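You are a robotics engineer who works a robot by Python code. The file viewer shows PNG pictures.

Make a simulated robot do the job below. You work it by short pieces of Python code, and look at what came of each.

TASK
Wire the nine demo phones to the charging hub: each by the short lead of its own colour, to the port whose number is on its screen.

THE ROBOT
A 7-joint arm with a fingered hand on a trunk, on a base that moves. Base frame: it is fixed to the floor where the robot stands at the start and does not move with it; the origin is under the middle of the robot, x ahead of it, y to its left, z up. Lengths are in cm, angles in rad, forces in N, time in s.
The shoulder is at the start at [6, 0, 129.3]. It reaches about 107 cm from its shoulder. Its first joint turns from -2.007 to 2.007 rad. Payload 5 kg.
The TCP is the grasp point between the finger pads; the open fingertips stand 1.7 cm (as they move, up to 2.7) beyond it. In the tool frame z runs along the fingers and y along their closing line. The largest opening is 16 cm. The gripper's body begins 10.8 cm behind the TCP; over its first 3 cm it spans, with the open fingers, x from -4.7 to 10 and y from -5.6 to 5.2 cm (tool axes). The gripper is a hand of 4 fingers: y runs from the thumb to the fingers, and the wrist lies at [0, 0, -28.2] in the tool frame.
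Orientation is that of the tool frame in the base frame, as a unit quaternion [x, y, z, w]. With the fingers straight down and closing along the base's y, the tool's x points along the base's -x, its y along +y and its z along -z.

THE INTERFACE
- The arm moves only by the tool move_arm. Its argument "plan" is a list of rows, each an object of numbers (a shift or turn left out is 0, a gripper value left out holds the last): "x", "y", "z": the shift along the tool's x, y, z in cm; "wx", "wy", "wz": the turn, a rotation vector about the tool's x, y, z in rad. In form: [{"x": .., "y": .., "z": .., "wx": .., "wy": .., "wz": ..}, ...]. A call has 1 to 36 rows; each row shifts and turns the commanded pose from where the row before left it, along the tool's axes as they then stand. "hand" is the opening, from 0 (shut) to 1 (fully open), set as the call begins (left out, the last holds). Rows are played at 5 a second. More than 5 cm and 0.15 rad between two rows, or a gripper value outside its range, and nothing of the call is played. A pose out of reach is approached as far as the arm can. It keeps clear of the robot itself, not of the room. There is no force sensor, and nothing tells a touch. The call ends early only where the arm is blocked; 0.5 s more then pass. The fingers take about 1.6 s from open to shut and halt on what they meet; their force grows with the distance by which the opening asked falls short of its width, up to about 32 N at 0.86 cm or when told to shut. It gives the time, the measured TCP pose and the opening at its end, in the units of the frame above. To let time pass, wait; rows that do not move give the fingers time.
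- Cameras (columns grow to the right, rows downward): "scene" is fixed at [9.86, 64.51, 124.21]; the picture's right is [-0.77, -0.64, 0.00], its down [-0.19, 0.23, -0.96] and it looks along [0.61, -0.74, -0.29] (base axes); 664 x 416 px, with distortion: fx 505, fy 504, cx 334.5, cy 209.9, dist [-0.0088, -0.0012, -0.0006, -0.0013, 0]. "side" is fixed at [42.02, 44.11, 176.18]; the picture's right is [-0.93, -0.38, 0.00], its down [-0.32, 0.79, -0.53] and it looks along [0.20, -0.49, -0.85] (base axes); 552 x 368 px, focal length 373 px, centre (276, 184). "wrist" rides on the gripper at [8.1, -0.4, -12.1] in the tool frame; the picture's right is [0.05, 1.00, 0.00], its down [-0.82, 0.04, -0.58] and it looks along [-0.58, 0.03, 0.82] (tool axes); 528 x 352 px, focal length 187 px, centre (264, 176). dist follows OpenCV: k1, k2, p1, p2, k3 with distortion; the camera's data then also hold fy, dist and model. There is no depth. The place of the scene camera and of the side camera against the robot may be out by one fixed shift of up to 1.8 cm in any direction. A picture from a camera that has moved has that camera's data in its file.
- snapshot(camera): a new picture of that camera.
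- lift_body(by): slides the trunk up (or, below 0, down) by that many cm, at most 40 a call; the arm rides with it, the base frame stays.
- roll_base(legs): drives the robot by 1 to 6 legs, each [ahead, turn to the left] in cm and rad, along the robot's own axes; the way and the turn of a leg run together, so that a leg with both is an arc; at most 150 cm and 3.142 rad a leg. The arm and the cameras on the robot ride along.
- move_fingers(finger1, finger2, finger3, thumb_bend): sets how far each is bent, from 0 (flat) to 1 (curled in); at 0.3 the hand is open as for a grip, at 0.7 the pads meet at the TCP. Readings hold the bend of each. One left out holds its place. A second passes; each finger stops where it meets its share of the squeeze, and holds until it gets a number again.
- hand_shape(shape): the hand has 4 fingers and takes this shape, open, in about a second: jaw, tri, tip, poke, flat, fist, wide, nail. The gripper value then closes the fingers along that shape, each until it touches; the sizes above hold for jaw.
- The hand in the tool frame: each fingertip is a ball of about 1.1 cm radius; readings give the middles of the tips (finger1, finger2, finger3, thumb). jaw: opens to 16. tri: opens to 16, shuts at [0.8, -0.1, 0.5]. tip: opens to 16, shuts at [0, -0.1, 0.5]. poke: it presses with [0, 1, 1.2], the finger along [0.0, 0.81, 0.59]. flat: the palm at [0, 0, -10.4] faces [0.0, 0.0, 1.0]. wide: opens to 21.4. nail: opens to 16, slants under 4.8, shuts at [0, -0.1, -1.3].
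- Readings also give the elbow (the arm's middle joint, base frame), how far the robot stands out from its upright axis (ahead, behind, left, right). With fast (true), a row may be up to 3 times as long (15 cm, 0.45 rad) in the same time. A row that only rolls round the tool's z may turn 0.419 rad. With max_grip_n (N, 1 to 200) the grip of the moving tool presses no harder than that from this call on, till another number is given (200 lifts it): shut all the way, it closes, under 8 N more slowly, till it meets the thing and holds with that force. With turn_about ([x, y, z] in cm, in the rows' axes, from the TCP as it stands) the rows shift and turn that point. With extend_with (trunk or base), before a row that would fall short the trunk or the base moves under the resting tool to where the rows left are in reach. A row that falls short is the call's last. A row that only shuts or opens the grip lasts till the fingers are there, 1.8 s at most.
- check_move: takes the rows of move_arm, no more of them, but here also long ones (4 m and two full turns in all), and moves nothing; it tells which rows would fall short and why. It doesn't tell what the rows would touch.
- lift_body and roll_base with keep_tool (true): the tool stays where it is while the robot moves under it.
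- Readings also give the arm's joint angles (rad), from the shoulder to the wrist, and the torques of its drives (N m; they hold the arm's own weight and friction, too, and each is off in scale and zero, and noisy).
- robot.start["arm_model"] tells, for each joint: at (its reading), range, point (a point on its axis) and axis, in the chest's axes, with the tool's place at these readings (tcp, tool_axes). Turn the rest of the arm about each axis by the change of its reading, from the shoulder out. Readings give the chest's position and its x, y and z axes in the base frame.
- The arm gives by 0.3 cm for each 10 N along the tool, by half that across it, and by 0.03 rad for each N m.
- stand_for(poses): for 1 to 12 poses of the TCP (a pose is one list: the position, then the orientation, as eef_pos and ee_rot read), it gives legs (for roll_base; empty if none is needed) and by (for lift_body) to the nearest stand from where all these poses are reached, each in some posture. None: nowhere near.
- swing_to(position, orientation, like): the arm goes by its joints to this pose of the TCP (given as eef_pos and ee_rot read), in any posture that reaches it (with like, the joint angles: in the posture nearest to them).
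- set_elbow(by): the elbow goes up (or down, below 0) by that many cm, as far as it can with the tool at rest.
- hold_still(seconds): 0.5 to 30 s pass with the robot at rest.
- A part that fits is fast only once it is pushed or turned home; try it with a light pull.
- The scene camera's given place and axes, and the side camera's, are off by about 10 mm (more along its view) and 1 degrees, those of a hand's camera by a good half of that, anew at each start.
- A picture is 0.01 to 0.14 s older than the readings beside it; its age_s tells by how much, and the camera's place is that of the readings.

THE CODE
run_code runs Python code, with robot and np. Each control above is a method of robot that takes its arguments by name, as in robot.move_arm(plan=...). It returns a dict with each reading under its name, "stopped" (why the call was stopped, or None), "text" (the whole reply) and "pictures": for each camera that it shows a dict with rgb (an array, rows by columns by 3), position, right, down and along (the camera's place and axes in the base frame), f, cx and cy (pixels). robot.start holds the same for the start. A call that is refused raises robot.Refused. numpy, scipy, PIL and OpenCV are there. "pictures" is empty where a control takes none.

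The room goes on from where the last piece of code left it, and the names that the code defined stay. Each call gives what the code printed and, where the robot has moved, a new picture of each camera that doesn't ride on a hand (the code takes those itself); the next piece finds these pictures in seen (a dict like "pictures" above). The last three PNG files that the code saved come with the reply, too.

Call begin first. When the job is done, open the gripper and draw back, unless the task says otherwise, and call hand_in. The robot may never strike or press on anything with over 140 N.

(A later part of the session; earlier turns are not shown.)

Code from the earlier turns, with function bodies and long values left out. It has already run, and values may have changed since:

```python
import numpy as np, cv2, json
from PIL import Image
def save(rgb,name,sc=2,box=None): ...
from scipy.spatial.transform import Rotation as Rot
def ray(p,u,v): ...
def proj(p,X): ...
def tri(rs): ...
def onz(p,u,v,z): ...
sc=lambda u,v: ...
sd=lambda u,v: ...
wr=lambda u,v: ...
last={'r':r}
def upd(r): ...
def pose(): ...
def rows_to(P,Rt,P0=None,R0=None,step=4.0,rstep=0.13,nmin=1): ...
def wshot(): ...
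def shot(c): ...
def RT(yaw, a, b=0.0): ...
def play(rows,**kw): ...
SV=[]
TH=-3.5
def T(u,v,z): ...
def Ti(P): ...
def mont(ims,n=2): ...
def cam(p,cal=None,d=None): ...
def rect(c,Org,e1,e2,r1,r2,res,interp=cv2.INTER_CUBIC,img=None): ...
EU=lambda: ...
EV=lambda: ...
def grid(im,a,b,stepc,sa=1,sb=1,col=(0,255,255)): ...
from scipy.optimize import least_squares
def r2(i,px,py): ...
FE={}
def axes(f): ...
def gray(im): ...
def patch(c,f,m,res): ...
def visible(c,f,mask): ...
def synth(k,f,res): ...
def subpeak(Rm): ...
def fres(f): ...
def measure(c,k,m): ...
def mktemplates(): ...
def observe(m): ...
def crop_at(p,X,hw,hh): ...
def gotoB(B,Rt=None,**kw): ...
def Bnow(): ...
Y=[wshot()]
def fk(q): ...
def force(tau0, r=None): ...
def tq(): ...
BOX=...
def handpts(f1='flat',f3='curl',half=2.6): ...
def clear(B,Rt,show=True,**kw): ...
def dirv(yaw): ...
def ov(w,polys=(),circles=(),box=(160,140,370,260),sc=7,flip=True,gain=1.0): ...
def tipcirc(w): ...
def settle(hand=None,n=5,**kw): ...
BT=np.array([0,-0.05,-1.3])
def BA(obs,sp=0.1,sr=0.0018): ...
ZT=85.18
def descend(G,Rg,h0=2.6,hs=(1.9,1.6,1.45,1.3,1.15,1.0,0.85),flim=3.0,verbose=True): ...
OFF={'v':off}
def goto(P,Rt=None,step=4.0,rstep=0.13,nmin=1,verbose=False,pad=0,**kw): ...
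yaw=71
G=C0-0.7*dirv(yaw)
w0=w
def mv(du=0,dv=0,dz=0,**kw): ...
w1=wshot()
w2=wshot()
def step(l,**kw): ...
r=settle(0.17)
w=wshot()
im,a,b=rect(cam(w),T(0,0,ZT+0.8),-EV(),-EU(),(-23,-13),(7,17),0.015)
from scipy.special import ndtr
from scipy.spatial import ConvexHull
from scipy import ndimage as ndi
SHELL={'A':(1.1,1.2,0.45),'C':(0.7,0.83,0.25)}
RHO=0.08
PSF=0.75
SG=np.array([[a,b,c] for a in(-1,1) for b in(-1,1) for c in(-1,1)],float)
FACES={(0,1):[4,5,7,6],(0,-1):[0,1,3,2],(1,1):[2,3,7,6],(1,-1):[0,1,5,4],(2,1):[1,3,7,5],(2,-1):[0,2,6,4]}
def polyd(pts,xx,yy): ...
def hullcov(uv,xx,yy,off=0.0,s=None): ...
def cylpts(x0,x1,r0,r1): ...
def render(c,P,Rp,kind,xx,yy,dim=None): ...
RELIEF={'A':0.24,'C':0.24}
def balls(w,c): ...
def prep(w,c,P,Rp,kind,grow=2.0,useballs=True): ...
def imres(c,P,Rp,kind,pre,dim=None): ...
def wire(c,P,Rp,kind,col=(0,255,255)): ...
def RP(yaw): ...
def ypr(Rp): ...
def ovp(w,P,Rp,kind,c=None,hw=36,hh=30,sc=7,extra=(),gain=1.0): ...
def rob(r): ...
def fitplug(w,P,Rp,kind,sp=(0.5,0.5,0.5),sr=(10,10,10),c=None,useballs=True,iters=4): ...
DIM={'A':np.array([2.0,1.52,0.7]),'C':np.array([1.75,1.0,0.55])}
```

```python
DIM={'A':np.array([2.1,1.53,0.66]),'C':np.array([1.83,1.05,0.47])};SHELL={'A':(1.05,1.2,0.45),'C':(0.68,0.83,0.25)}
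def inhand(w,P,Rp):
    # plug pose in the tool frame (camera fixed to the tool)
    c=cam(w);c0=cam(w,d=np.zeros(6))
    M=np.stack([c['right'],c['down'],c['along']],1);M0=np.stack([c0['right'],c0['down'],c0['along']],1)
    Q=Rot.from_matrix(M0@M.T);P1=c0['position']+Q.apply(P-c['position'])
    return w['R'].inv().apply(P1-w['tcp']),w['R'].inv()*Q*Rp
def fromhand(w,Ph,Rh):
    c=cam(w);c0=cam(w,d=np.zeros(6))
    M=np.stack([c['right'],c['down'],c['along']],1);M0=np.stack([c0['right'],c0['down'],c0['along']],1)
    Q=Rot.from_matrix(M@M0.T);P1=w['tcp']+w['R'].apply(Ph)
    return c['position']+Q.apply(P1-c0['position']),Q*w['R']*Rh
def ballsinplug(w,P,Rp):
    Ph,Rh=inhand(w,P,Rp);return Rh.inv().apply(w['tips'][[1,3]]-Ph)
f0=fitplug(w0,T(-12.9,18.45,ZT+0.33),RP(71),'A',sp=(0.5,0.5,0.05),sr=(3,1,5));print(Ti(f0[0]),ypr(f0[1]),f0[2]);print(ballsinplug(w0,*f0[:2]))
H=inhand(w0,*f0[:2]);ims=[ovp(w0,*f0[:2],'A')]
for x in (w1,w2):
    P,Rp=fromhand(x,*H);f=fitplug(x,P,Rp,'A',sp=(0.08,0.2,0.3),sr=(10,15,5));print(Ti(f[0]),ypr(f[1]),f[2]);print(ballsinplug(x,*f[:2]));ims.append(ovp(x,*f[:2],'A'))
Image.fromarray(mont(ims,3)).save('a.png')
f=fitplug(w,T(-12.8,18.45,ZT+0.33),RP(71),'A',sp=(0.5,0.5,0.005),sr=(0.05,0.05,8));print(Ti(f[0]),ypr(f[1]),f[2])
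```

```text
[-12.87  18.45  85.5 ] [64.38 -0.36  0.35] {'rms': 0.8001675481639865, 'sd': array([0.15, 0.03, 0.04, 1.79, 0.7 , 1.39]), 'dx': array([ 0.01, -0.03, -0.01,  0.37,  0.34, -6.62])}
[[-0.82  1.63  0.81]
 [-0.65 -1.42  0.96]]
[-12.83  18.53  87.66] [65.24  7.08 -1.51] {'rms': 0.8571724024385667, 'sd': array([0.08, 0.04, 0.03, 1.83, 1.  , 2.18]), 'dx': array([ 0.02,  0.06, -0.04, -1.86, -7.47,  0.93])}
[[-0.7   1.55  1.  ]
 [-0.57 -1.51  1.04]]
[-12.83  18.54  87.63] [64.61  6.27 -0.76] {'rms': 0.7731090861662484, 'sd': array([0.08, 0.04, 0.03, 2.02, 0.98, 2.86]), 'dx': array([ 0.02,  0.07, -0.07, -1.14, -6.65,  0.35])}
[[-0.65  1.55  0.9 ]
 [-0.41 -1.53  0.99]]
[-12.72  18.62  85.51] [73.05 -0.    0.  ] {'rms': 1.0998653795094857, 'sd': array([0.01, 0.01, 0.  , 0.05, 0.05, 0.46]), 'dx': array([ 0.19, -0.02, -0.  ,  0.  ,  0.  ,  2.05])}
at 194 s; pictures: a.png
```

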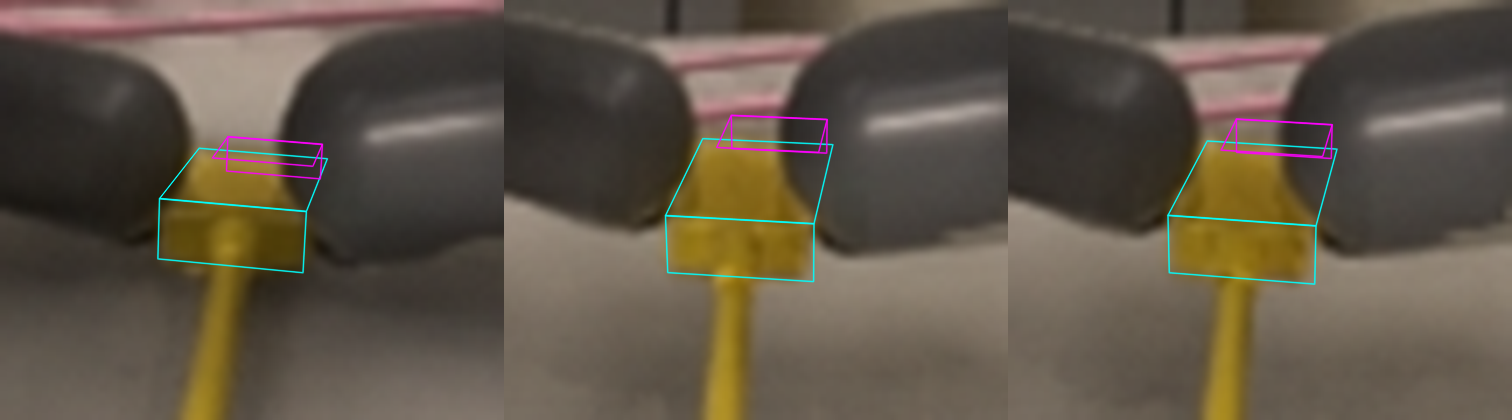

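```python
Pp,Rp=f[0],f[1];yaw=ypr(Rp)[0]
G=Pp-0.75*dirv(yaw);Rg=RT(TH+yaw,45,0)
t0,h=descend(G,Rg,hs=(1.9,1.6,1.4))
w0=wshot()
r=settle(0.025,max_grip_n=20);print(r['fingertips'],r['gripper_width'],r['bend'],force(t0))
w1=wshot()
mv(dz=2.4,step=0.8,pad=2);r=last['r'];print(r['fingertips'],r['gripper_width'])
w2=wshot()
f0=fitplug(w0,Pp,Rp,'A',sp=(0.15,0.3,0.1),sr=(0.2,0.2,1));print(Ti(f0[0]),ypr(f0[1]),f0[2]);print(ballsinplug(w0,*f0[:2]))
H=inhand(w0,*f0[:2]);ims=[ovp(w0,*f0[:2],'A')]
for x in (w1,w2):
    P,Rq=fromhand(x,*H);f=fitplug(x,P,Rq,'A',sp=(0.08,0.3,0.3),sr=(10,15,1.5));print(Ti(f[0]),ypr(f[1]),f[2]);print(ballsinplug(x,*f[:2]));ims.append(ovp(x,*f[:2],'A'))
Image.fromarray(mont(ims,3)).save('a.png')
```

```text
1.9 [-0.05 -0.02  1.98] [-0.29 -0.1   0.8 ] [-0.01, 2.42, -1.22] [-0.07, -2.58, -1.4]
1.6 [0.16 0.04 1.73] [-0.27 -0.2   1.14] [-0.01, 2.42, -1.22] [-0.07, -2.58, -1.4]
1.4 [ 0.02 -0.04  1.54] [-0.77 -0.58  1.13] [-0.01, 2.42, -1.22] [-0.07, -2.58, -1.4]
[[2.98, 9.59, 0.38], [-0.02, 1.22, -1.18], [-3.03, 9.38, 0.49], [0.02, -1.95, -1.27]] 0.61 [0.26, 0.74, 0.27, 0.58] [ 0.38 -0.6   1.1 ]
[[3.02, 9.51, 0.54], [-0.02, 1.22, -1.18], [-3.03, 9.38, 0.49], [0.02, -1.95, -1.27]] 0.61
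[-12.74  18.77  85.42] [73.81  0.05  0.  ] {'rms': 0.8394402548094106, 'sd': array([0.11, 0.01, 0.03, 0.2 , 0.19, 0.55]), 'dx': array([ 0.13,  0.06, -0.09,  0.  , -0.05,  0.76])}
[[-0.8   2.39  1.24]
 [-0.98 -2.61  1.43]]
[-12.47  18.71  85.49] [73.75  0.33 -3.42] {'rms': 0.8840284740320894, 'sd': array([0.08, 0.03, 0.02, 1.54, 0.68, 1.44]), 'dx': array([ 0.01, -0.29,  0.05, -3.48, -0.24, -0.18])}
[[-0.8   1.4   1.26]
 [-0.94 -1.76  1.12]]
[-12.38  18.79  87.76] [73.13 -0.35  0.37] {'rms': 0.9781019208768172, 'sd': array([0.08, 0.03, 0.02, 1.57, 0.78, 1.45]), 'dx': array([ 0.06, -0.26,  0.13,  0.41,  0.37, -0.77])}
[[-0.87  1.45  1.08]
 [-0.98 -1.72  1.14]]
at 203 s; pictures: scene, side, a.png
```

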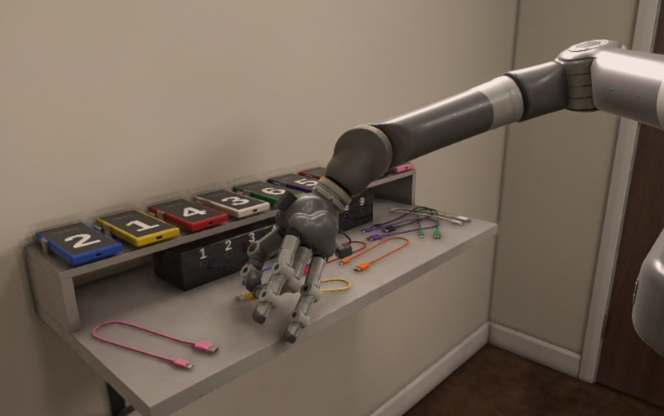

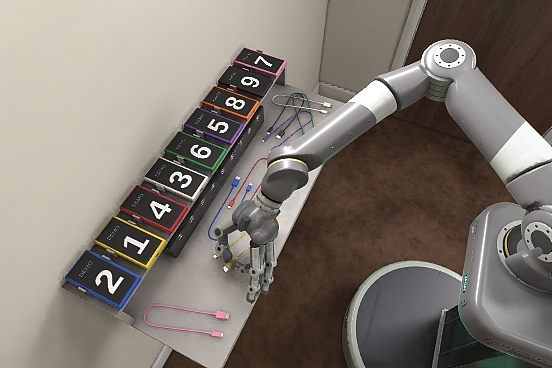

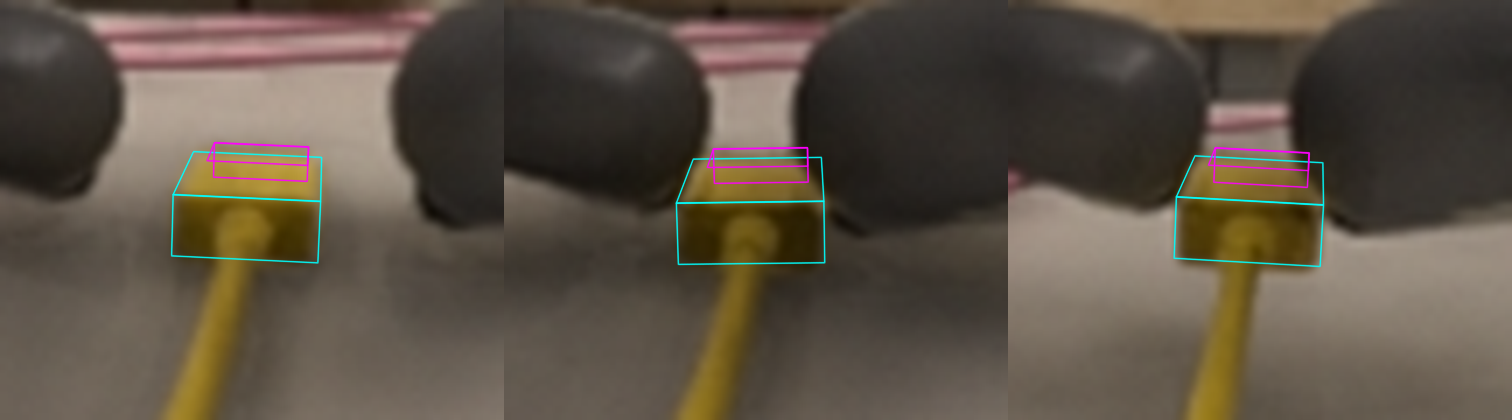

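```python
H=inhand(w2,*f[:2])
r=upd(robot.move_fingers(finger1=0.0,finger3=0.0));r=upd(robot.hold_still(seconds=1));print(r['fingertips'],r['bend'])
mv(dz=1.6)
def handpts(f1='flat',f3='flat',half=1.55):
    L=[]
    def chain(nm,ps):
        for (a,ra),(b,rb) in zip(ps[:-1],ps[1:]):
            for t in np.linspace(0,1,5): L.append((nm,np.array(a)*(1-t)+np.array(b)*t,ra*(1-t)+rb*t))
    chain('thumb',[((0,-half-0.2,-1.35),1.2),((0,-half-2.7,-2.3),1.4),((0,-half*0.7-5.5,-5.6),1.8),((0,-4.5,-11),2.2)])
    chain('f2',[((0,half-0.1,-1.2),1.0),((0,half+2.3,-2.0),1.2),((0,half*0.7+4.6,-5.3),1.4),((0,3.8,-10),1.5)])
    for nm,x,m in(('f1',3,f1),('f3',-3,f3)):
        if m=='flat': chain(nm,[((x,12.6,-1.65),1.0),((x,11.2,-3.7),1.2),((x,8.7,-6.6),1.4),((x,4,-10),1.5)])
        elif m=='droop': chain(nm,[((x,9.4,0.5),1.0),((x,9.0,-2.2),1.2),((x,7.5,-5.7),1.4),((x,4,-10),1.5)])
        else: chain(nm,[((x,-2.5,-5.3),1.0),((x,0,-3.4),1.2),((x,3.9,-4.7),1.4),((x,3.8,-10),1.5)])
    for x in(-2.2,2.5):
        for y in(-3,3): chain('palm',[((x,y,-13),2.7),((x*.6,y*.6,-17),2.7)])
    chain('cam',[((8.4,-2,-12.8),1.9),((8.4,1.2,-12.8),1.9)])
    chain('wrist',[((0,0,-17),4),((0,0,-22),4.5),((0,0,-28),6.5)])
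    return L
BOX['hub']=(1.3,9,-27.25,22.35,ZT,91.9)
def plugto(P,Rp,H,**kw):
    Rt=Rp*H[1].inv();return goto(np.array(P)-Rt.apply(H[0])-OFF['v'],Rt,**kw)
port=FE['HP1']['X']
plugto(T(-10,18.3,89.4),RP(35),H,step=2,rstep=0.08)
plugto(T(-4.5,18.3,89.0),RP(0),H,step=2,rstep=0.08,pad=2,verbose=True)
w=wshot()
Rt=RP(0)*H[1].inv();clear(port-1.05*EU()-Rt.apply(H[0]-BT),Rt)
f=fitplug(w,*fromhand(w,*H),'A',sp=(0.08,0.3,0.3),sr=(10,15,1.5));print(Ti(f[0]),ypr(f[1]),f[2])
save(w['rgb'][::-1,::-1],'a.png',2.5)
Image.fromarray(ovp(w,*f[:2],'A',hw=70,hh=45,sc=8,gain=1.5)).save('b.png')
```

```text
[[2.97, 12.46, -1.53], [-0.02, 1.22, -1.18], [-2.92, 12.23, -1.36], [0.02, -1.95, -1.27]] [0.0, 0.74, 0.03, 0.58]
at [-4.64 18.35 89.15] err [0.01 0.03 0.19] rot err(deg) [ 0.07 -0.08 -0.29] q [0.456, 1.23, 1.161, 1.918, -2.63, 1.335, -0.122]
clear {'f3/shelf': 0.13, 'f3/phones': 0.67, 'thumb/hub': 0.91, 'f2/hub': 0.99}
[-4.65 18.17 88.88] [-0.06  4.55  5.23] {'rms': 1.368392064091141, 'sd': array([0.07, 0.02, 0.02, 1.07, 0.59, 1.43]), 'dx': array([-0.06,  0.03, -0.02,  5.16, -4.46,  0.44])}
at 210 s; pictures: scene, side, a.png, b.png
```

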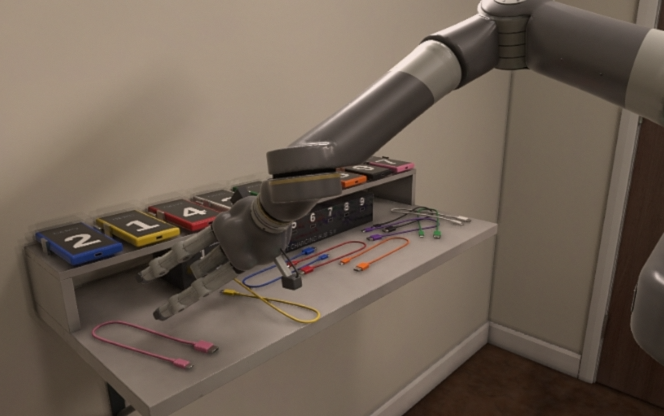

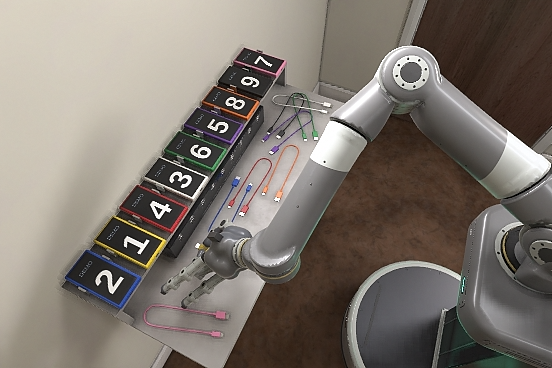

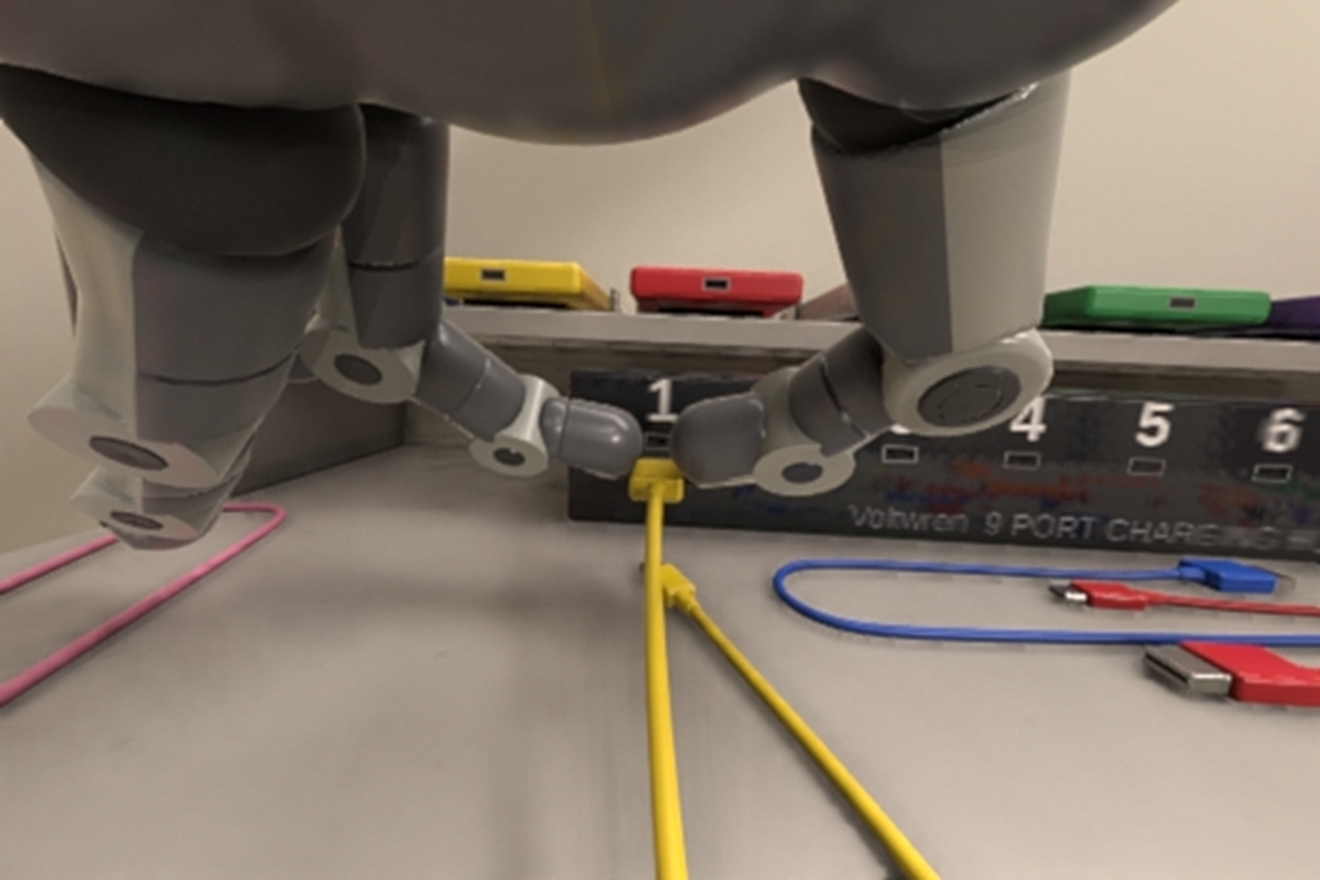

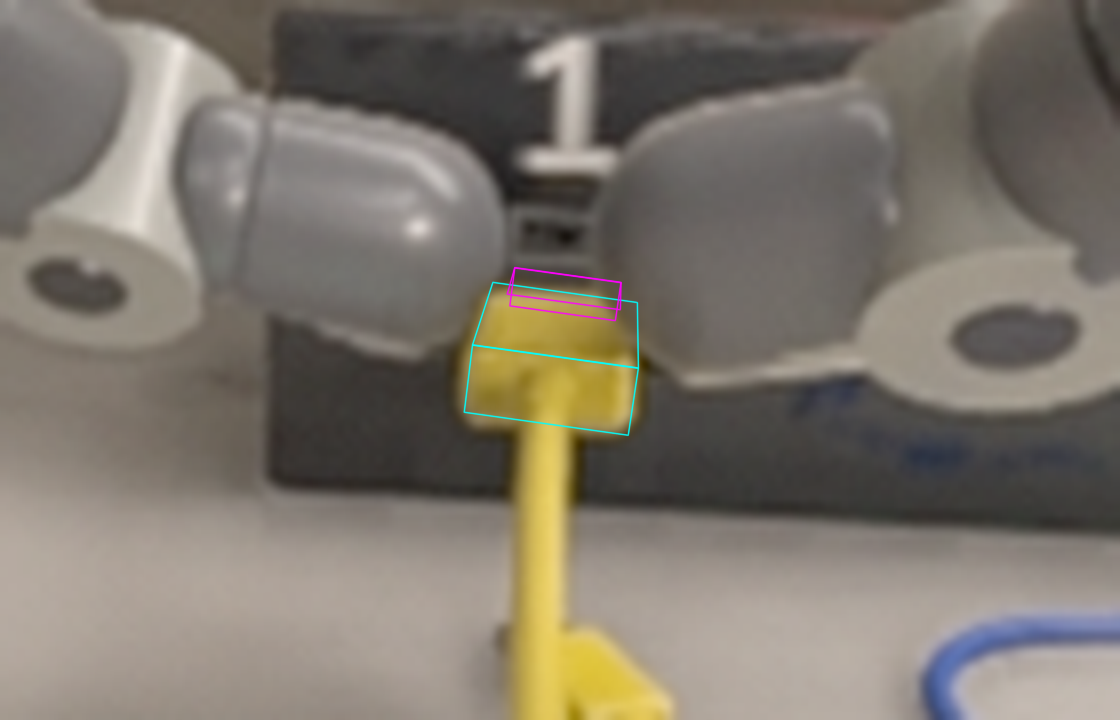

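```python
def lin(im): return (im/255.)**2.2
def chroma(im):
    l=lin(im.astype(float));return l.max(2)-l.min(2)
BX=(244,138,286,176)
ims=[]
for x in (w1,w2,w):
    ims.append(ov(x,box=BX,sc=12,gain=1.3))
for x in (w1,w2,w):
    l=lin(x['rgb'].astype(float));ch=np.clip((l[...,0]+l[...,1])/2-1.25*l[...,2],0,1);ch=ch/ch[138:176,244:286].max()
    ims.append(ov(dict(rgb=np.repeat((255*np.clip(ch,0,1))[...,None],3,2).astype(np.uint8)),box=BX,sc=12))
im=mont(ims,3);im[::48,::3]=(0,255,255);im[::3,::48]=(0,255,255)
Image.fromarray(im).save('a.png')
```

```text
at 210 s; pictures: a.png
```

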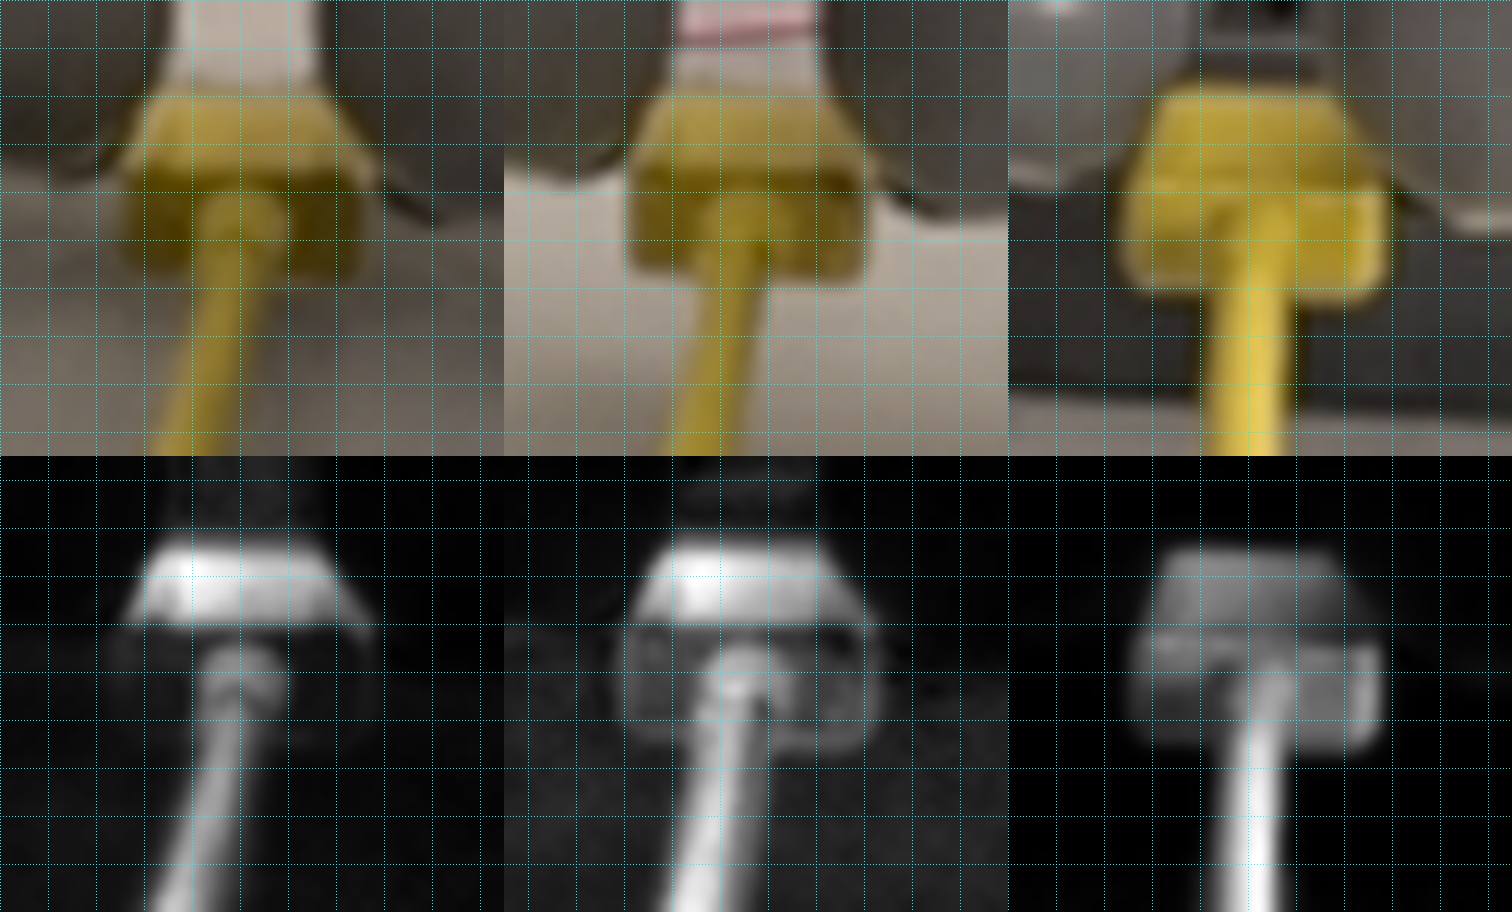

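```python
_prep=prep
def prep(w,c,P,Rp,kind,grow=2.0,useballs=True):
    c2=dict(c);c2['rgb']=lin(c['rgb'].astype(float))
    xx,yy,I,Bg,W=_prep(w,c2,P,Rp,kind,grow,useballs)
    return xx,yy,I,Bg,W
def imres(c,P,Rp,kind,pre,dim=None):
    xx,yy,I,Bg,W=pre
    a=render(c,P,Rp,kind,xx,yy,dim)[:,W].T
    y=I[W]-(1-a.sum(1))[:,None]*Bg[W]
    wt=1/(ndi.gaussian_filter(I.mean(2),1.0)[W]+0.02)**0.55*255/2.2
    aw=a*wt[:,None];yw=y*wt[:,None];s1=aw.sum(1,keepdims=True)
    mean=np.linalg.lstsq(s1,yw,rcond=None)[0]
    col=mean+np.linalg.solve(aw.T@aw+0.05*np.mean(wt)**2*np.eye(4),aw.T@(yw-s1@mean))
    e=yw-aw@col
    l=e.mean(1,keepdims=True)
    return np.concatenate([(l/6.0).ravel(),((e-l)/4.0).ravel()])
def fitdims(kind,views,fits,ub):
    pres=[prep(v,cam(v),f[0],f[1],kind,useballs=u) for v,f,u in zip(views,fits,ub)]
    def fun(x):
        global RHO,PSF
        out=[];RHO,PSF=x[3],x[4];RELIEF[kind]=x[5]
        for j,(v,f,pre) in enumerate(zip(views,fits,pres)):
            y=x[6+3*j:9+3*j];Pp=f[0]+[y[0],y[1],0];Pp[2]=ZT+x[2]/2
            out.append(rob(imres(cam(v),Pp,Rot.from_euler('z',y[2])*f[1],kind,pre,x[:3])/1.5))
        return np.concatenate(out)
    so=least_squares(fun,np.concatenate([DIM[kind],[RHO,PSF,RELIEF[kind]],np.zeros(3*len(views))]),max_nfev=15);fun(so.x);print(kind,np.round(so.x[:6],3).tolist());DIM[kind]=so.x[:3]
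for kind,P,views in(('C',T(-8.9,16.95,0),Y+[SV[7],SV[6],SV[12]]),('A',T(-12.8,18.5,0),Y+[SV[7],SV[10],SV[6],w0])):
  for it in range(2):
    P[2]=ZT+DIM[kind][2]/2
    fits=[fitplug(v,P,RP(71),kind,sp=(0.5,0.5,0.005),sr=(0.05,0.05,5),useballs=False) for v in views]
    fitdims(kind,views,fits,[False]*len(views))
  for f in fits: print(kind,Ti(f[0]),ypr(f[1]),f[2]['rms'])
def localize(w,mask=None,m=0.35,verbose=True,skip=()):
    w['d']=np.zeros(6);res=None
    for it in range(2):
        c=cam(w);ob=[]
        for k,f in FE.items():
            if k in skip: continue
            sc_=visible(c,f,mask)
            if sc_<(1.8 if f['pl']=='t' else 3.5 if (k[0]=='H' and k[1]!='P') else 5): continue
            o=measure(c,k,(m if it==0 else 0.15)*(2 if f['pl']=='t' else 1))
            if o and o[1]>(0.6 if (k.startswith('HP') or k=='Pblack') else 0.8 if k[0]=='P' else 0.88): ob.append((k,o[0]))
        if len(ob)<1: 
            if verbose: print('no features')
            return 0
        X=np.array([FE[k]['X'] for k,_ in ob]);UV=np.array([u for _,u in ob]);sig=np.array([.1,.1,.1,.0018,.0018,.0018])
        fun=lambda y:np.concatenate([rob((proj(cam(w,d=y*sig),X)-UV).ravel()/0.15),y])
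        so=least_squares(fun,w['d']/sig);w['d']=so.x*sig
    e=proj(cam(w),X)-UV
    if verbose: print('loc',[k for k,_ in ob],'rms %.2f'%np.sqrt((e**2).mean()),'d',w['d'][:3],np.degrees(w['d'][3:]))
    return len(ob)
f0=fitplug(w0,Pp,Rp,'A',sp=(0.15,0.3,0.1),sr=(0.2,0.2,1));print(Ti(f0[0]),ypr(f0[1]),f0[2])
H=inhand(w0,*f0[:2]);ims=[ovp(w0,*f0[:2],'A',hw=27,hh=24)]
localize(w)
for x in (w1,w2,w):
    P,Rq=fromhand(x,*H);f=fitplug(x,P,Rq,'A',sp=(0.05,0.3,0.3),sr=(3,5,1.0));print(Ti(f[0]),ypr(f[1]),f[2]);ims.append(ovp(x,*f[:2],'A',hw=27,hh=24))
Image.fromarray(mont(ims,4)).save('a.png')
```

```text
C [1.874, 0.991, 0.335, -0.013, 0.901, 0.202]
C [1.871, 0.985, 0.328, -0.021, 0.898, 0.201]
C [-9.06 17.06 85.35] [70.95 -0.    0.  ] 0.7339443740556866
C [-8.87 17.03 85.35] [71.29 -0.    0.  ] 0.7514672484654876
C [-8.84 17.1  85.35] [71.08  0.   -0.  ] 0.7284266877552908
C [-8.86 16.89 85.35] [71.42  0.   -0.  ] 0.8737303902121898
C [-8.86 16.9  85.35] [71.88  0.   -0.  ] 0.7874277212692735
C [-8.83 16.92 85.35] [70.94  0.   -0.  ] 0.8444049495738288
A [2.165, 1.471, 0.515, -0.021, 0.868, 0.219]
A [2.163, 1.465, 0.508, -0.026, 0.864, 0.216]
A [-12.94  18.59  85.44] [70.1  0.  -0. ] 0.7494973557335298
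A [-12.72  18.56  85.44] [70.24 -0.   -0.  ] 0.6636531573707581
A [-12.77  18.65  85.44] [70.07  0.01 -0.  ] 0.8610943192602667
A [-12.77  18.42  85.44] [70.74  0.    0.  ] 0.9010464592583423
A [-12.76  18.43  85.44] [71.24 -0.   -0.  ] 0.788941935485371
A [-12.76  18.44  85.44] [71.32  0.   -0.  ] 0.7026179835680642
A [-12.66  18.96  85.44] [72.31  0.   -0.  ] 0.615628802857246
[-12.74  18.68  85.51] [73.34 -0.02 -0.  ] {'rms': 0.6441861173431223, 'sd': array([0.13, 0.02, 0.03, 0.2 , 0.19, 0.69]), 'dx': array([ 0.05,  0.04,  0.  , -0.01,  0.02,  0.29])}
loc ['H1', 'Pyellow', 'HP3', 'Pred', 'H4', 'HP4', 'H5', 'HP5', 'HP6'] rms 0.07 d [-0.06 -0.01 -0.04] [-0.07  0.03 -0.05]
[-12.47  18.61  85.62] [73.7   0.92 -3.64] {'rms': 0.9098718541207153, 'sd': array([0.05, 0.04, 0.02, 1.35, 0.9 , 0.99]), 'dx': array([ 0.  , -0.29,  0.08, -3.68, -0.91,  0.21])}
[-12.42  18.65  87.88] [73.56 -0.55 -2.83] {'rms': 1.0336582149082505, 'sd': array([0.05, 0.03, 0.02, 1.58, 1.02, 0.99]), 'dx': array([-0.  , -0.24,  0.16, -2.79,  0.5 ,  0.15])}
[-4.8  18.14 88.86] [0.27 6.51 2.28] {'rms': 1.6762429426002277, 'sd': array([0.05, 0.02, 0.02, 1.14, 0.59, 0.97]), 'dx': array([-0.01, -0.2 ,  0.04,  2.7 , -6.14,  0.41])}
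at 210 s; pictures: a.png
```

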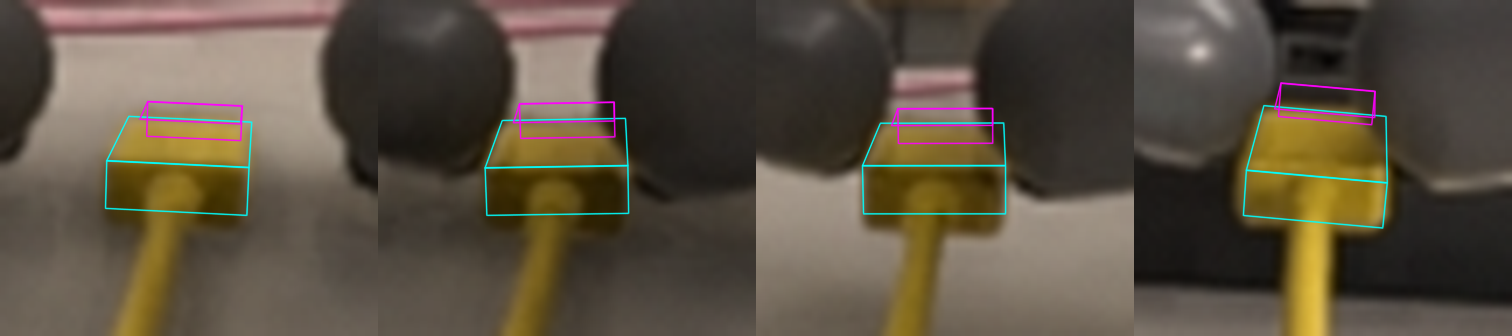

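```python
WB=np.array([1.0,0.83,0.71])
_t=lin(w['rgb'][60:100,380:450].astype(float)).mean((0,1));print(_t/_t[0]);WB=_t/_t[0]
CV={'yellow':(.5,.5,-1),'red':(1,-.5,-.5),'blue':(-.5,-.5,1),'green':(-.7,1,-.3),'purple':(.2,-1,.8),'orange':(1,-.3,-.7),'pink':(1,-.9,-.1)}
def chan(rgb,col):
    l=lin(rgb.astype(np.float32))/WB
    if col=='white': return l.mean(2)
    if col=='black': return -l.mean(2)
    return l@np.array(CV[col])
RHO=0.1
def outline(c,P,Rp,dim):
    uv=proj(c,P+Rp.apply(SG*(dim/2-RHO)));return uv,RHO*c['f']/((P-c['position'])@c['along'])
def edgemeas(w,c,P,Rp,kind,col,rng,useballs,dim=None):
    dim=DIM[kind] if dim is None else dim
    ch=ndi.spline_filter(chan(c['rgb'],col).astype(float))
    uv,off=outline(c,P,Rp,dim);hv=ConvexHull(uv).vertices;cen=uv.mean(0)
    cab=proj(c,P+Rp.apply(cylpts(-dim[0]/2,-dim[0]/2-3,0.27,0.5)));cab=cab[ConvexHull(cab).vertices]
    sh=np.array(SHELL[kind]);shl=proj(c,P+Rp.apply(SG*sh/2+[dim[0]/2+sh[0]/2,0,0]));shl=shl[ConvexHull(shl).vertices]
    front=Rp.inv().apply(c['position']-P)[0]>dim[0]/2
    bl=balls(w,c) if useballs else []
    ms=[];ss=np.arange(-rng-1,rng+1.01,0.125)
    for i,j in zip(hv,np.roll(hv,-1)):
        e=uv[j]-uv[i];L=np.linalg.norm(e)
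        if L<2.5: continue
        e/=L;n=np.array([e[1],-e[0]]);n*=np.sign(n@(uv[i]-cen))
        for t in (np.arange(int(L))+0.5)/int(L):
            q=uv[i]*(1-t)+uv[j]*t+n*off
            if polyd(cab,q[:1,None],q[1:,None]).min()>-1.3: continue
            if front and polyd(shl,q[:1,None],q[1:,None]).min()>-1.0: continue
            if any(np.linalg.norm(q-u)<rr+(0.8 if col not in('white','black') else 1.5) for u,rr in bl): continue
            pts=q[None,None]+ss[:,None,None]*n+np.array([-.5,0,.5])[None,:,None]*e-0.5
            pr=ndi.map_coordinates(ch,[pts[...,1],pts[...,0]],prefilter=False,mode='nearest').mean(1)
            g=-(pr[8:]-pr[:-8]);sx=ss[4:-4]
            k=int(np.argmax(g*np.exp(-0.5*(sx/(rng*0.9))**2)))
            while 0<k<len(g)-1 and max(g[k-1],g[k+1])>g[k]: k+=1 if g[k+1]>g[k-1] else -1
            if k in(0,len(g)-1) or g[k]<0.004: continue
            ms.append((i,j,t,n,q+n*sx[k],g[k]))
    return ms
def edgeres(c,P,Rp,dim,ms):
    uv,off=outline(c,P,Rp,dim)
    return np.array([m[3]@(m[4]-(uv[m[0]]*(1-m[2])+uv[m[1]]*m[2]))-off for m in ms])
def fitplug(w,P,Rp,kind,col,sp=(0.5,0.5,0.5),sr=(10,10,10),c=None,useballs=True,rngs=(4,2.5,1.5,1.2)):
    c=c or cam(w);P0,R0=np.array(P,float),Rp;x=np.zeros(6);sig=np.concatenate([sp,np.radians(sr)])
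    get=lambda x:(P0+R0.apply(x[:3]),R0*Rot.from_rotvec(x[3:]))
    for rng in rngs:
        ms=edgemeas(w,c,*get(x),kind,col,rng,useballs)
        if len(ms)<4: return P0,R0,dict(rms=9,n=len(ms),ms=ms,dx=np.zeros(6))
        so=least_squares(lambda y:np.concatenate([rob(edgeres(c,*get(y*sig),DIM[kind],ms)/0.3)*0.5,y]),x/sig);x=so.x*sig
    e=edgeres(c,*get(x),DIM[kind],ms)
    return (*get(x),dict(rms=round(float(np.sqrt((e**2).mean())),2),n=len(ms),ms=ms,dx=np.concatenate([x[:3],np.degrees(x[3:])])))
def pf(f,l=''): print(l,Ti(f[0]),ypr(f[1]),'rms',f[2]['rms'],'n',f[2]['n'],'dx',f[2]['dx'])
def ovf(w,f,kind,**kw):
    ex=[(np.array([m[4]-m[3]*.2,m[4]+m[3]*.2]),(255,0,0)) for m in f[2]['ms']]
    return ovp(w,f[0],f[1],kind,extra=ex,**kw)
DIM={'A':np.array([2.1,1.53,0.72]),'C':np.array([1.83,1.05,0.52])}
for kind,P,views in(('C',T(-8.9,16.95,0),Y+[SV[7],SV[6],SV[12]]),('A',T(-12.8,18.5,0),Y+[SV[7],SV[10],SV[6],w0])):
  for it in range(3):
    P[2]=ZT+DIM[kind][2]/2
    fits=[fitplug(v,P,RP(71),kind,'yellow',sp=(0.5,0.5,0.005),sr=(0.05,0.05,5),useballs=False) for v in views]
    def fun(x):
        out=[]
        for j,(v,f) in enumerate(zip(views,fits)):
            y=x[3+3*j:6+3*j];Pp_=f[0]+[y[0],y[1],0];Pp_[2]=ZT+x[2]/2
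            out.append(rob(edgeres(cam(v),Pp_,Rot.from_euler('z',y[2])*f[1],x[:3],f[2]['ms'])/0.3))
        return np.concatenate(out)
    so=least_squares(fun,np.concatenate([DIM[kind],np.zeros(3*len(views))]));DIM[kind]=so.x[:3]
  print(kind,np.round(so.x[:3],3).tolist())
  for f in fits: pf(f,kind)
f0=fitplug(w0,Pp,Rp,'A','yellow',sp=(0.15,0.3,0.1),sr=(0.2,0.2,1));pf(f0)
H=inhand(w0,*f0[:2]);ims=[ovf(w0,f0,'A',hw=27,hh=24)]
for x in (w1,w2,w):
    P,Rq=fromhand(x,*H);f=fitplug(x,P,Rq,'A','yellow',sp=(0.05,0.3,0.3),sr=(3,5,1.0));pf(f);ims.append(ovf(x,f,'A',hw=27,hh=24))
Image.fromarray(mont(ims,4)).save('a.png')
```

```text
[1.   0.83 0.69]
C [1.692, 0.938, 0.617]
C [-9.05 17.08 85.49] [70.9 -0.   0. ] rms 0.1 n 30 dx [ 0.07  0.18 -0.    0.    0.   -0.1 ]
C [-8.86 17.04 85.49] [71.31  0.   -0.  ] rms 0.18 n 35 dx [ 0.1  -0.01 -0.   -0.   -0.    0.31]
C [-8.91 16.94 85.49] [71.08  0.   -0.  ] rms 0.27 n 40 dx [-0.01  0.01 -0.   -0.   -0.    0.08]
C [-9.03 16.86 85.49] [70.66  0.   -0.  ] rms 0.22 n 42 dx [-0.12  0.09  0.   -0.   -0.   -0.34]
C [-8.83 16.86 85.49] [70.9 -0.   0. ] rms 0.62 n 27 dx [-0.06 -0.09 -0.    0.    0.   -0.1 ]
C [-8.92 16.75 85.49] [75.88 -0.    0.  ] rms 0.58 n 43 dx [-0.2  -0.05  0.    0.    0.    4.88]
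A [2.019, 1.472, 0.769]
A [-12.94  18.62  85.57] [71.07 -0.    0.  ] rms 0.33 n 41 dx [ 0.07  0.17 -0.    0.    0.    0.07]
A [-12.72  18.58  85.57] [71.17 -0.    0.  ] rms 0.44 n 50 dx [ 0.1  -0.05 -0.    0.    0.    0.17]
A [-12.81  18.52  85.57] [71.94 -0.    0.  ] rms 0.29 n 54 dx [ 0.01  0.01 -0.    0.    0.    0.94]
A [-12.88  18.37  85.57] [71.18  0.    0.  ] rms 0.31 n 92 dx [-0.15  0.03  0.    0.   -0.    0.18]
A [-12.63  18.43  85.57] [70.81 -0.    0.  ] rms 0.89 n 51 dx [-0.01 -0.18 -0.    0.    0.   -0.19]
A [-12.81  18.44  85.57] [70.6 -0.  -0. ] rms 0.73 n 55 dx [-0.06 -0.01 -0.   -0.    0.   -0.4 ]
A [-12.94  17.97  85.56] [73.01 -0.   -0.  ] rms 0.41 n 45 dx [-0.54 -0.04 -0.   -0.    0.    2.01]
 [-12.83  18.47  85.44] [72.34  0.02 -0.01] rms 0.38 n 43 dx [-0.18  0.06 -0.06 -0.01 -0.02 -0.71]
 [-12.55  18.36  85.48] [71.21  1.71 -2.02] rms 0.48 n 37 dx [-0.02 -0.31  0.02 -2.08 -1.64 -1.28]
 [-12.48  18.41  87.78] [71.59  1.7  -2.58] rms 0.35 n 33 dx [-0.02 -0.28  0.12 -2.55 -1.69 -0.88]
 [-5.04 18.15 88.87] [-1.29  2.04 -0.96] rms 0.36 n 34 dx [-0.01 -0.22  0.12 -0.56 -1.64 -0.27]
at 210 s; pictures: a.png
```

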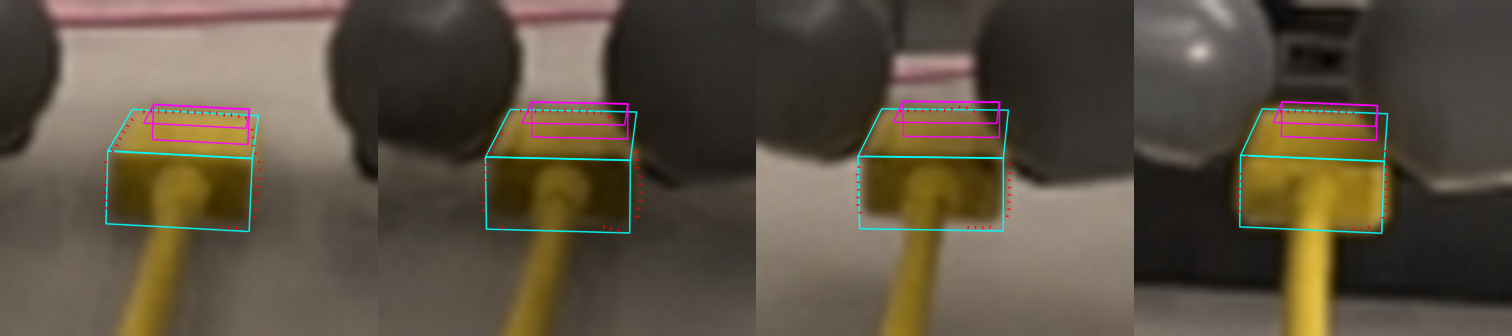

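```python
DIM={'A':np.array([2.02,1.48,0.76]),'C':np.array([1.72,0.96,0.58])}
ST={}
def tipof(P,Rp,kind): return P+Rp.apply([DIM[kind][0]/2+SHELL[kind][0],0,0])
def look(verbose=False,sp=(0.03,0.2,0.2),sr=(1.5,2,0.7)):
    w=wshot();n=localize(w,verbose=verbose,skip=ST.get('skip',()))
    f=fitplug(w,*fromhand(w,*ST['H']),ST['kind'],ST['col'],sp=sp,sr=sr,rngs=(2.5,1.5,1.2))
    e=Ti(tipof(f[0],f[1],ST['kind']))-Ti(ST['port'])
    ST.update(w=w,f=f,e=e,nloc=n)
    return w,f,e
def rep(l=''):
    f=ST['f'];print(l,'tip-port',ST['e'].round(3).tolist(),'ypr',ypr(f[1]),'dx',f[2]['dx'],'rms',f[2]['rms'],'n',f[2]['n'],ST['nloc'],'F',force(ST['t0']) if 't0' in ST else '')
def servo(gap=0.3,tol=0.03,n=6,bias=(0,0)):
    for i in range(n):
        w,f,e=look();rep('servo')
        d=np.array([-gap,bias[0],bias[1]])-e
        if abs(d[0])<0.15 and np.abs(d[1:]).max()<tol: return True
        mv(d[0] if abs(d[0])>0.08 else 0,d[1],d[2],step=1.0,pad=1)
    return False
Hh=inhand(w,*f[:2]);H0=inhand(w0,*f0[:2])
ST.update(kind='A',col='yellow',port=FE['HP1']['X'],H=(Hh[0],H0[1]*Rot.from_euler('y',-1,degrees=True)),skip=('HP1',))
look(True);rep()
servo(0.5)
Image.fromarray(ovf(ST['w'],ST['f'],'A',hw=60,hh=40,sc=8,gain=1.4)).save('a.png')
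```

```text
loc ['H1', 'Pyellow', 'HP3', 'Pred', 'H4', 'HP4', 'H5', 'HP5', 'HP6'] rms 0.07 d [-0.06 -0.01 -0.04] [-0.07  0.03 -0.05]
 tip-port [-4.242, -0.186, -0.037] ypr [-1.23  1.99 -0.53] dx [-0.    0.    0.   -0.13 -0.59 -0.2 ] rms 0.33 n 34 9 F 
servo tip-port [-4.241, -0.184, -0.039] ypr [-1.19  1.94 -0.58] dx [-0.    0.    0.   -0.18 -0.54 -0.16] rms 0.33 n 34 9 F 
servo tip-port [-0.358, -0.042, -0.084] ypr [-0.98  2.16 -0.63] dx [-0.   -0.13 -0.17 -0.22 -0.68 -0.27] rms 0.23 n 40 5 F 
servo tip-port [-0.721, 0.362, 0.069] ypr [-0.7   1.61 -0.53] dx [-0.    0.03 -0.21 -0.17 -0.07 -0.08] rms 0.53 n 28 7 F 
servo tip-port [-0.313, -0.346, 0.04] ypr [-1.06  2.07 -0.95] dx [-0.   -0.15 -0.08 -0.5  -0.56 -0.26] rms 0.25 n 37 6 F 
servo tip-port [-0.376, -0.076, -0.01] ypr [-0.84  1.89 -0.82] dx [-0.    0.06 -0.16 -0.49 -0.34 -0.14] rms 0.34 n 37 6 F 
servo tip-port [-0.519, 0.078, 0.006] ypr [-0.89  2.27 -0.71] dx [-0.   -0.06 -0.19 -0.29 -0.73 -0.2 ] rms 0.22 n 40 6 F
at 214 s; pictures: scene, side, a.png
```

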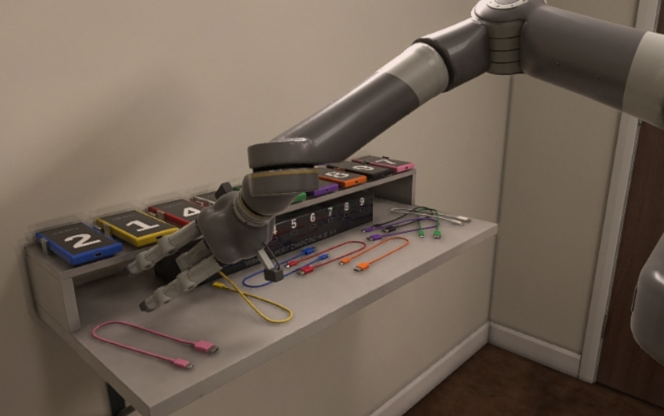

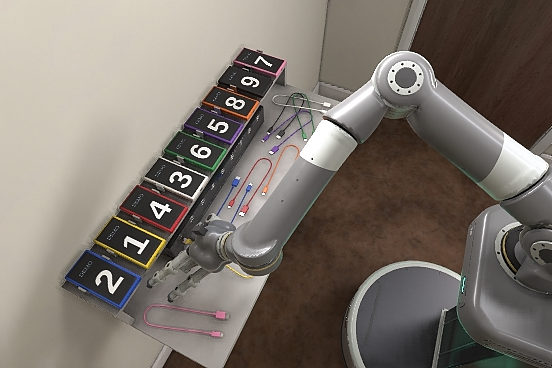

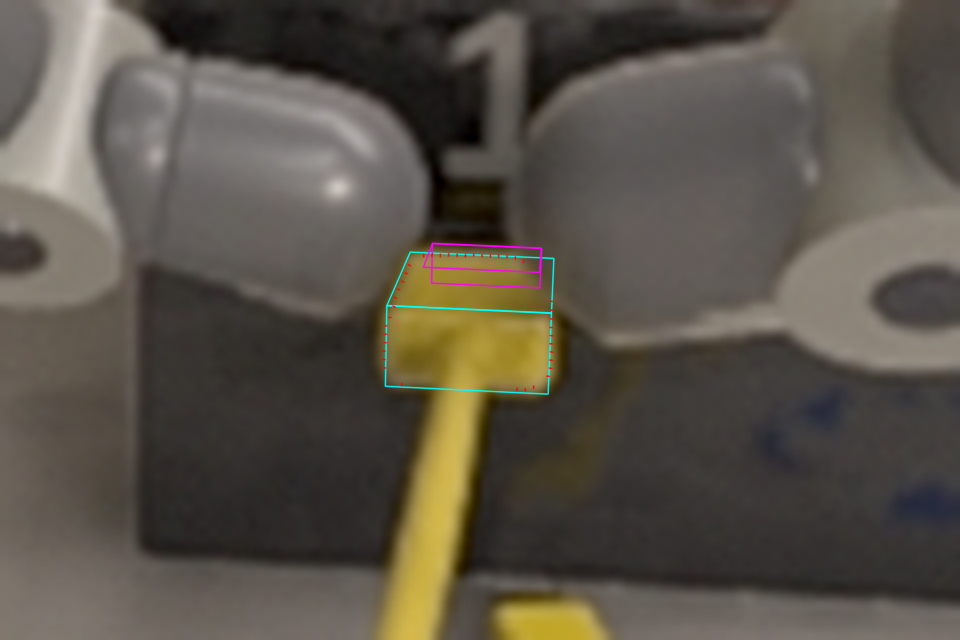

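```python
def camM(c): return Rot.from_matrix(np.stack([c['right'],c['down'],c['along']],1))
ts=[];rs=[]
for p in SV+Y:
    c=cam(p,d=np.zeros(6));ts.append(p['R'].inv().apply(c['position']-p['tcp']));rs.append(p['R'].inv()*camM(c))
print(np.array(ts).mean(0),np.array(ts).std(0),np.median(ts,0))
TC=np.median(ts,0);RC=Rot.concatenate(rs).mean()
def toolof(c):
    R=camM(c)*RC.inv();return c['position']-R.apply(TC),R
def inhand(w,P,Rp):
    p,R=toolof(cam(w));return R.inv().apply(P-p),R.inv()*Rp
def fromhand(w,Ph,Rh):
    p,R=toolof(cam(w));return p+R.apply(Ph),R*Rh
def balls(w,c):
    p,R=toolof(c);out=[]
    for t,rr in zip(w['tips'][[1,3]],(1.0,1.2)):
        X=p+R.apply(t);out.append((proj(c,X),187.4*rr/((X-c['position'])@c['along'])))
    return out
H0=inhand(w0,*f0[:2]);Hh=inhand(w,*f[:2]);print(H0[0],Hh[0],inhand(ST['w'],*ST['f'][:2])[0])
ST['H']=(Hh[0],H0[1]*Rot.from_euler('y',-1,degrees=True))
servo(0.35)
Image.fromarray(ovf(ST['w'],ST['f'],'A',hw=60,hh=40,sc=8,gain=1.4)).save('a.png')
```

```text
[  7.79  -0.89 -12.55] [0.06 0.09 0.07] [  7.79  -0.89 -12.53]
[ 0.6   0.05 -0.07] [ 0.54 -0.29  0.03] [ 0.52 -0.29  0.06]
servo tip-port [-0.592, 0.07, 0.042] ypr [-0.94  2.01 -0.51] dx [-0.   -0.01  0.   -0.25 -0.44 -0.17] rms 0.23 n 40 7 F 
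servo tip-port [-0.372, -0.081, -0.001] ypr [-1.01  1.89 -0.63] dx [-0.   -0.    0.   -0.38 -0.46 -0.18] rms 0.24 n 40 5 F 
servo tip-port [-0.364, 0.046, -0.014] ypr [-0.94  2.   -0.67] dx [-0.   -0.    0.   -0.4  -0.55 -0.23] rms 0.22 n 40 5 F 
servo tip-port [-0.356, -0.034, -0.075] ypr [-0.9   1.97 -0.5 ] dx [-0.   -0.    0.   -0.22 -0.55 -0.17] rms 0.24 n 40 5 F 
servo tip-port [-0.323, -0.013, 0.049] ypr [-0.98  1.76 -0.71] dx [-0.   -0.    0.01 -0.44 -0.3  -0.19] rms 0.22 n 40 5 F 
servo tip-port [-0.333, -0.02, 0.045] ypr [-0.96  1.85 -0.68] dx [-0.   -0.    0.01 -0.4  -0.39 -0.18] rms 0.24 n 40 5 F
at 218 s; pictures: scene, side, a.png
```

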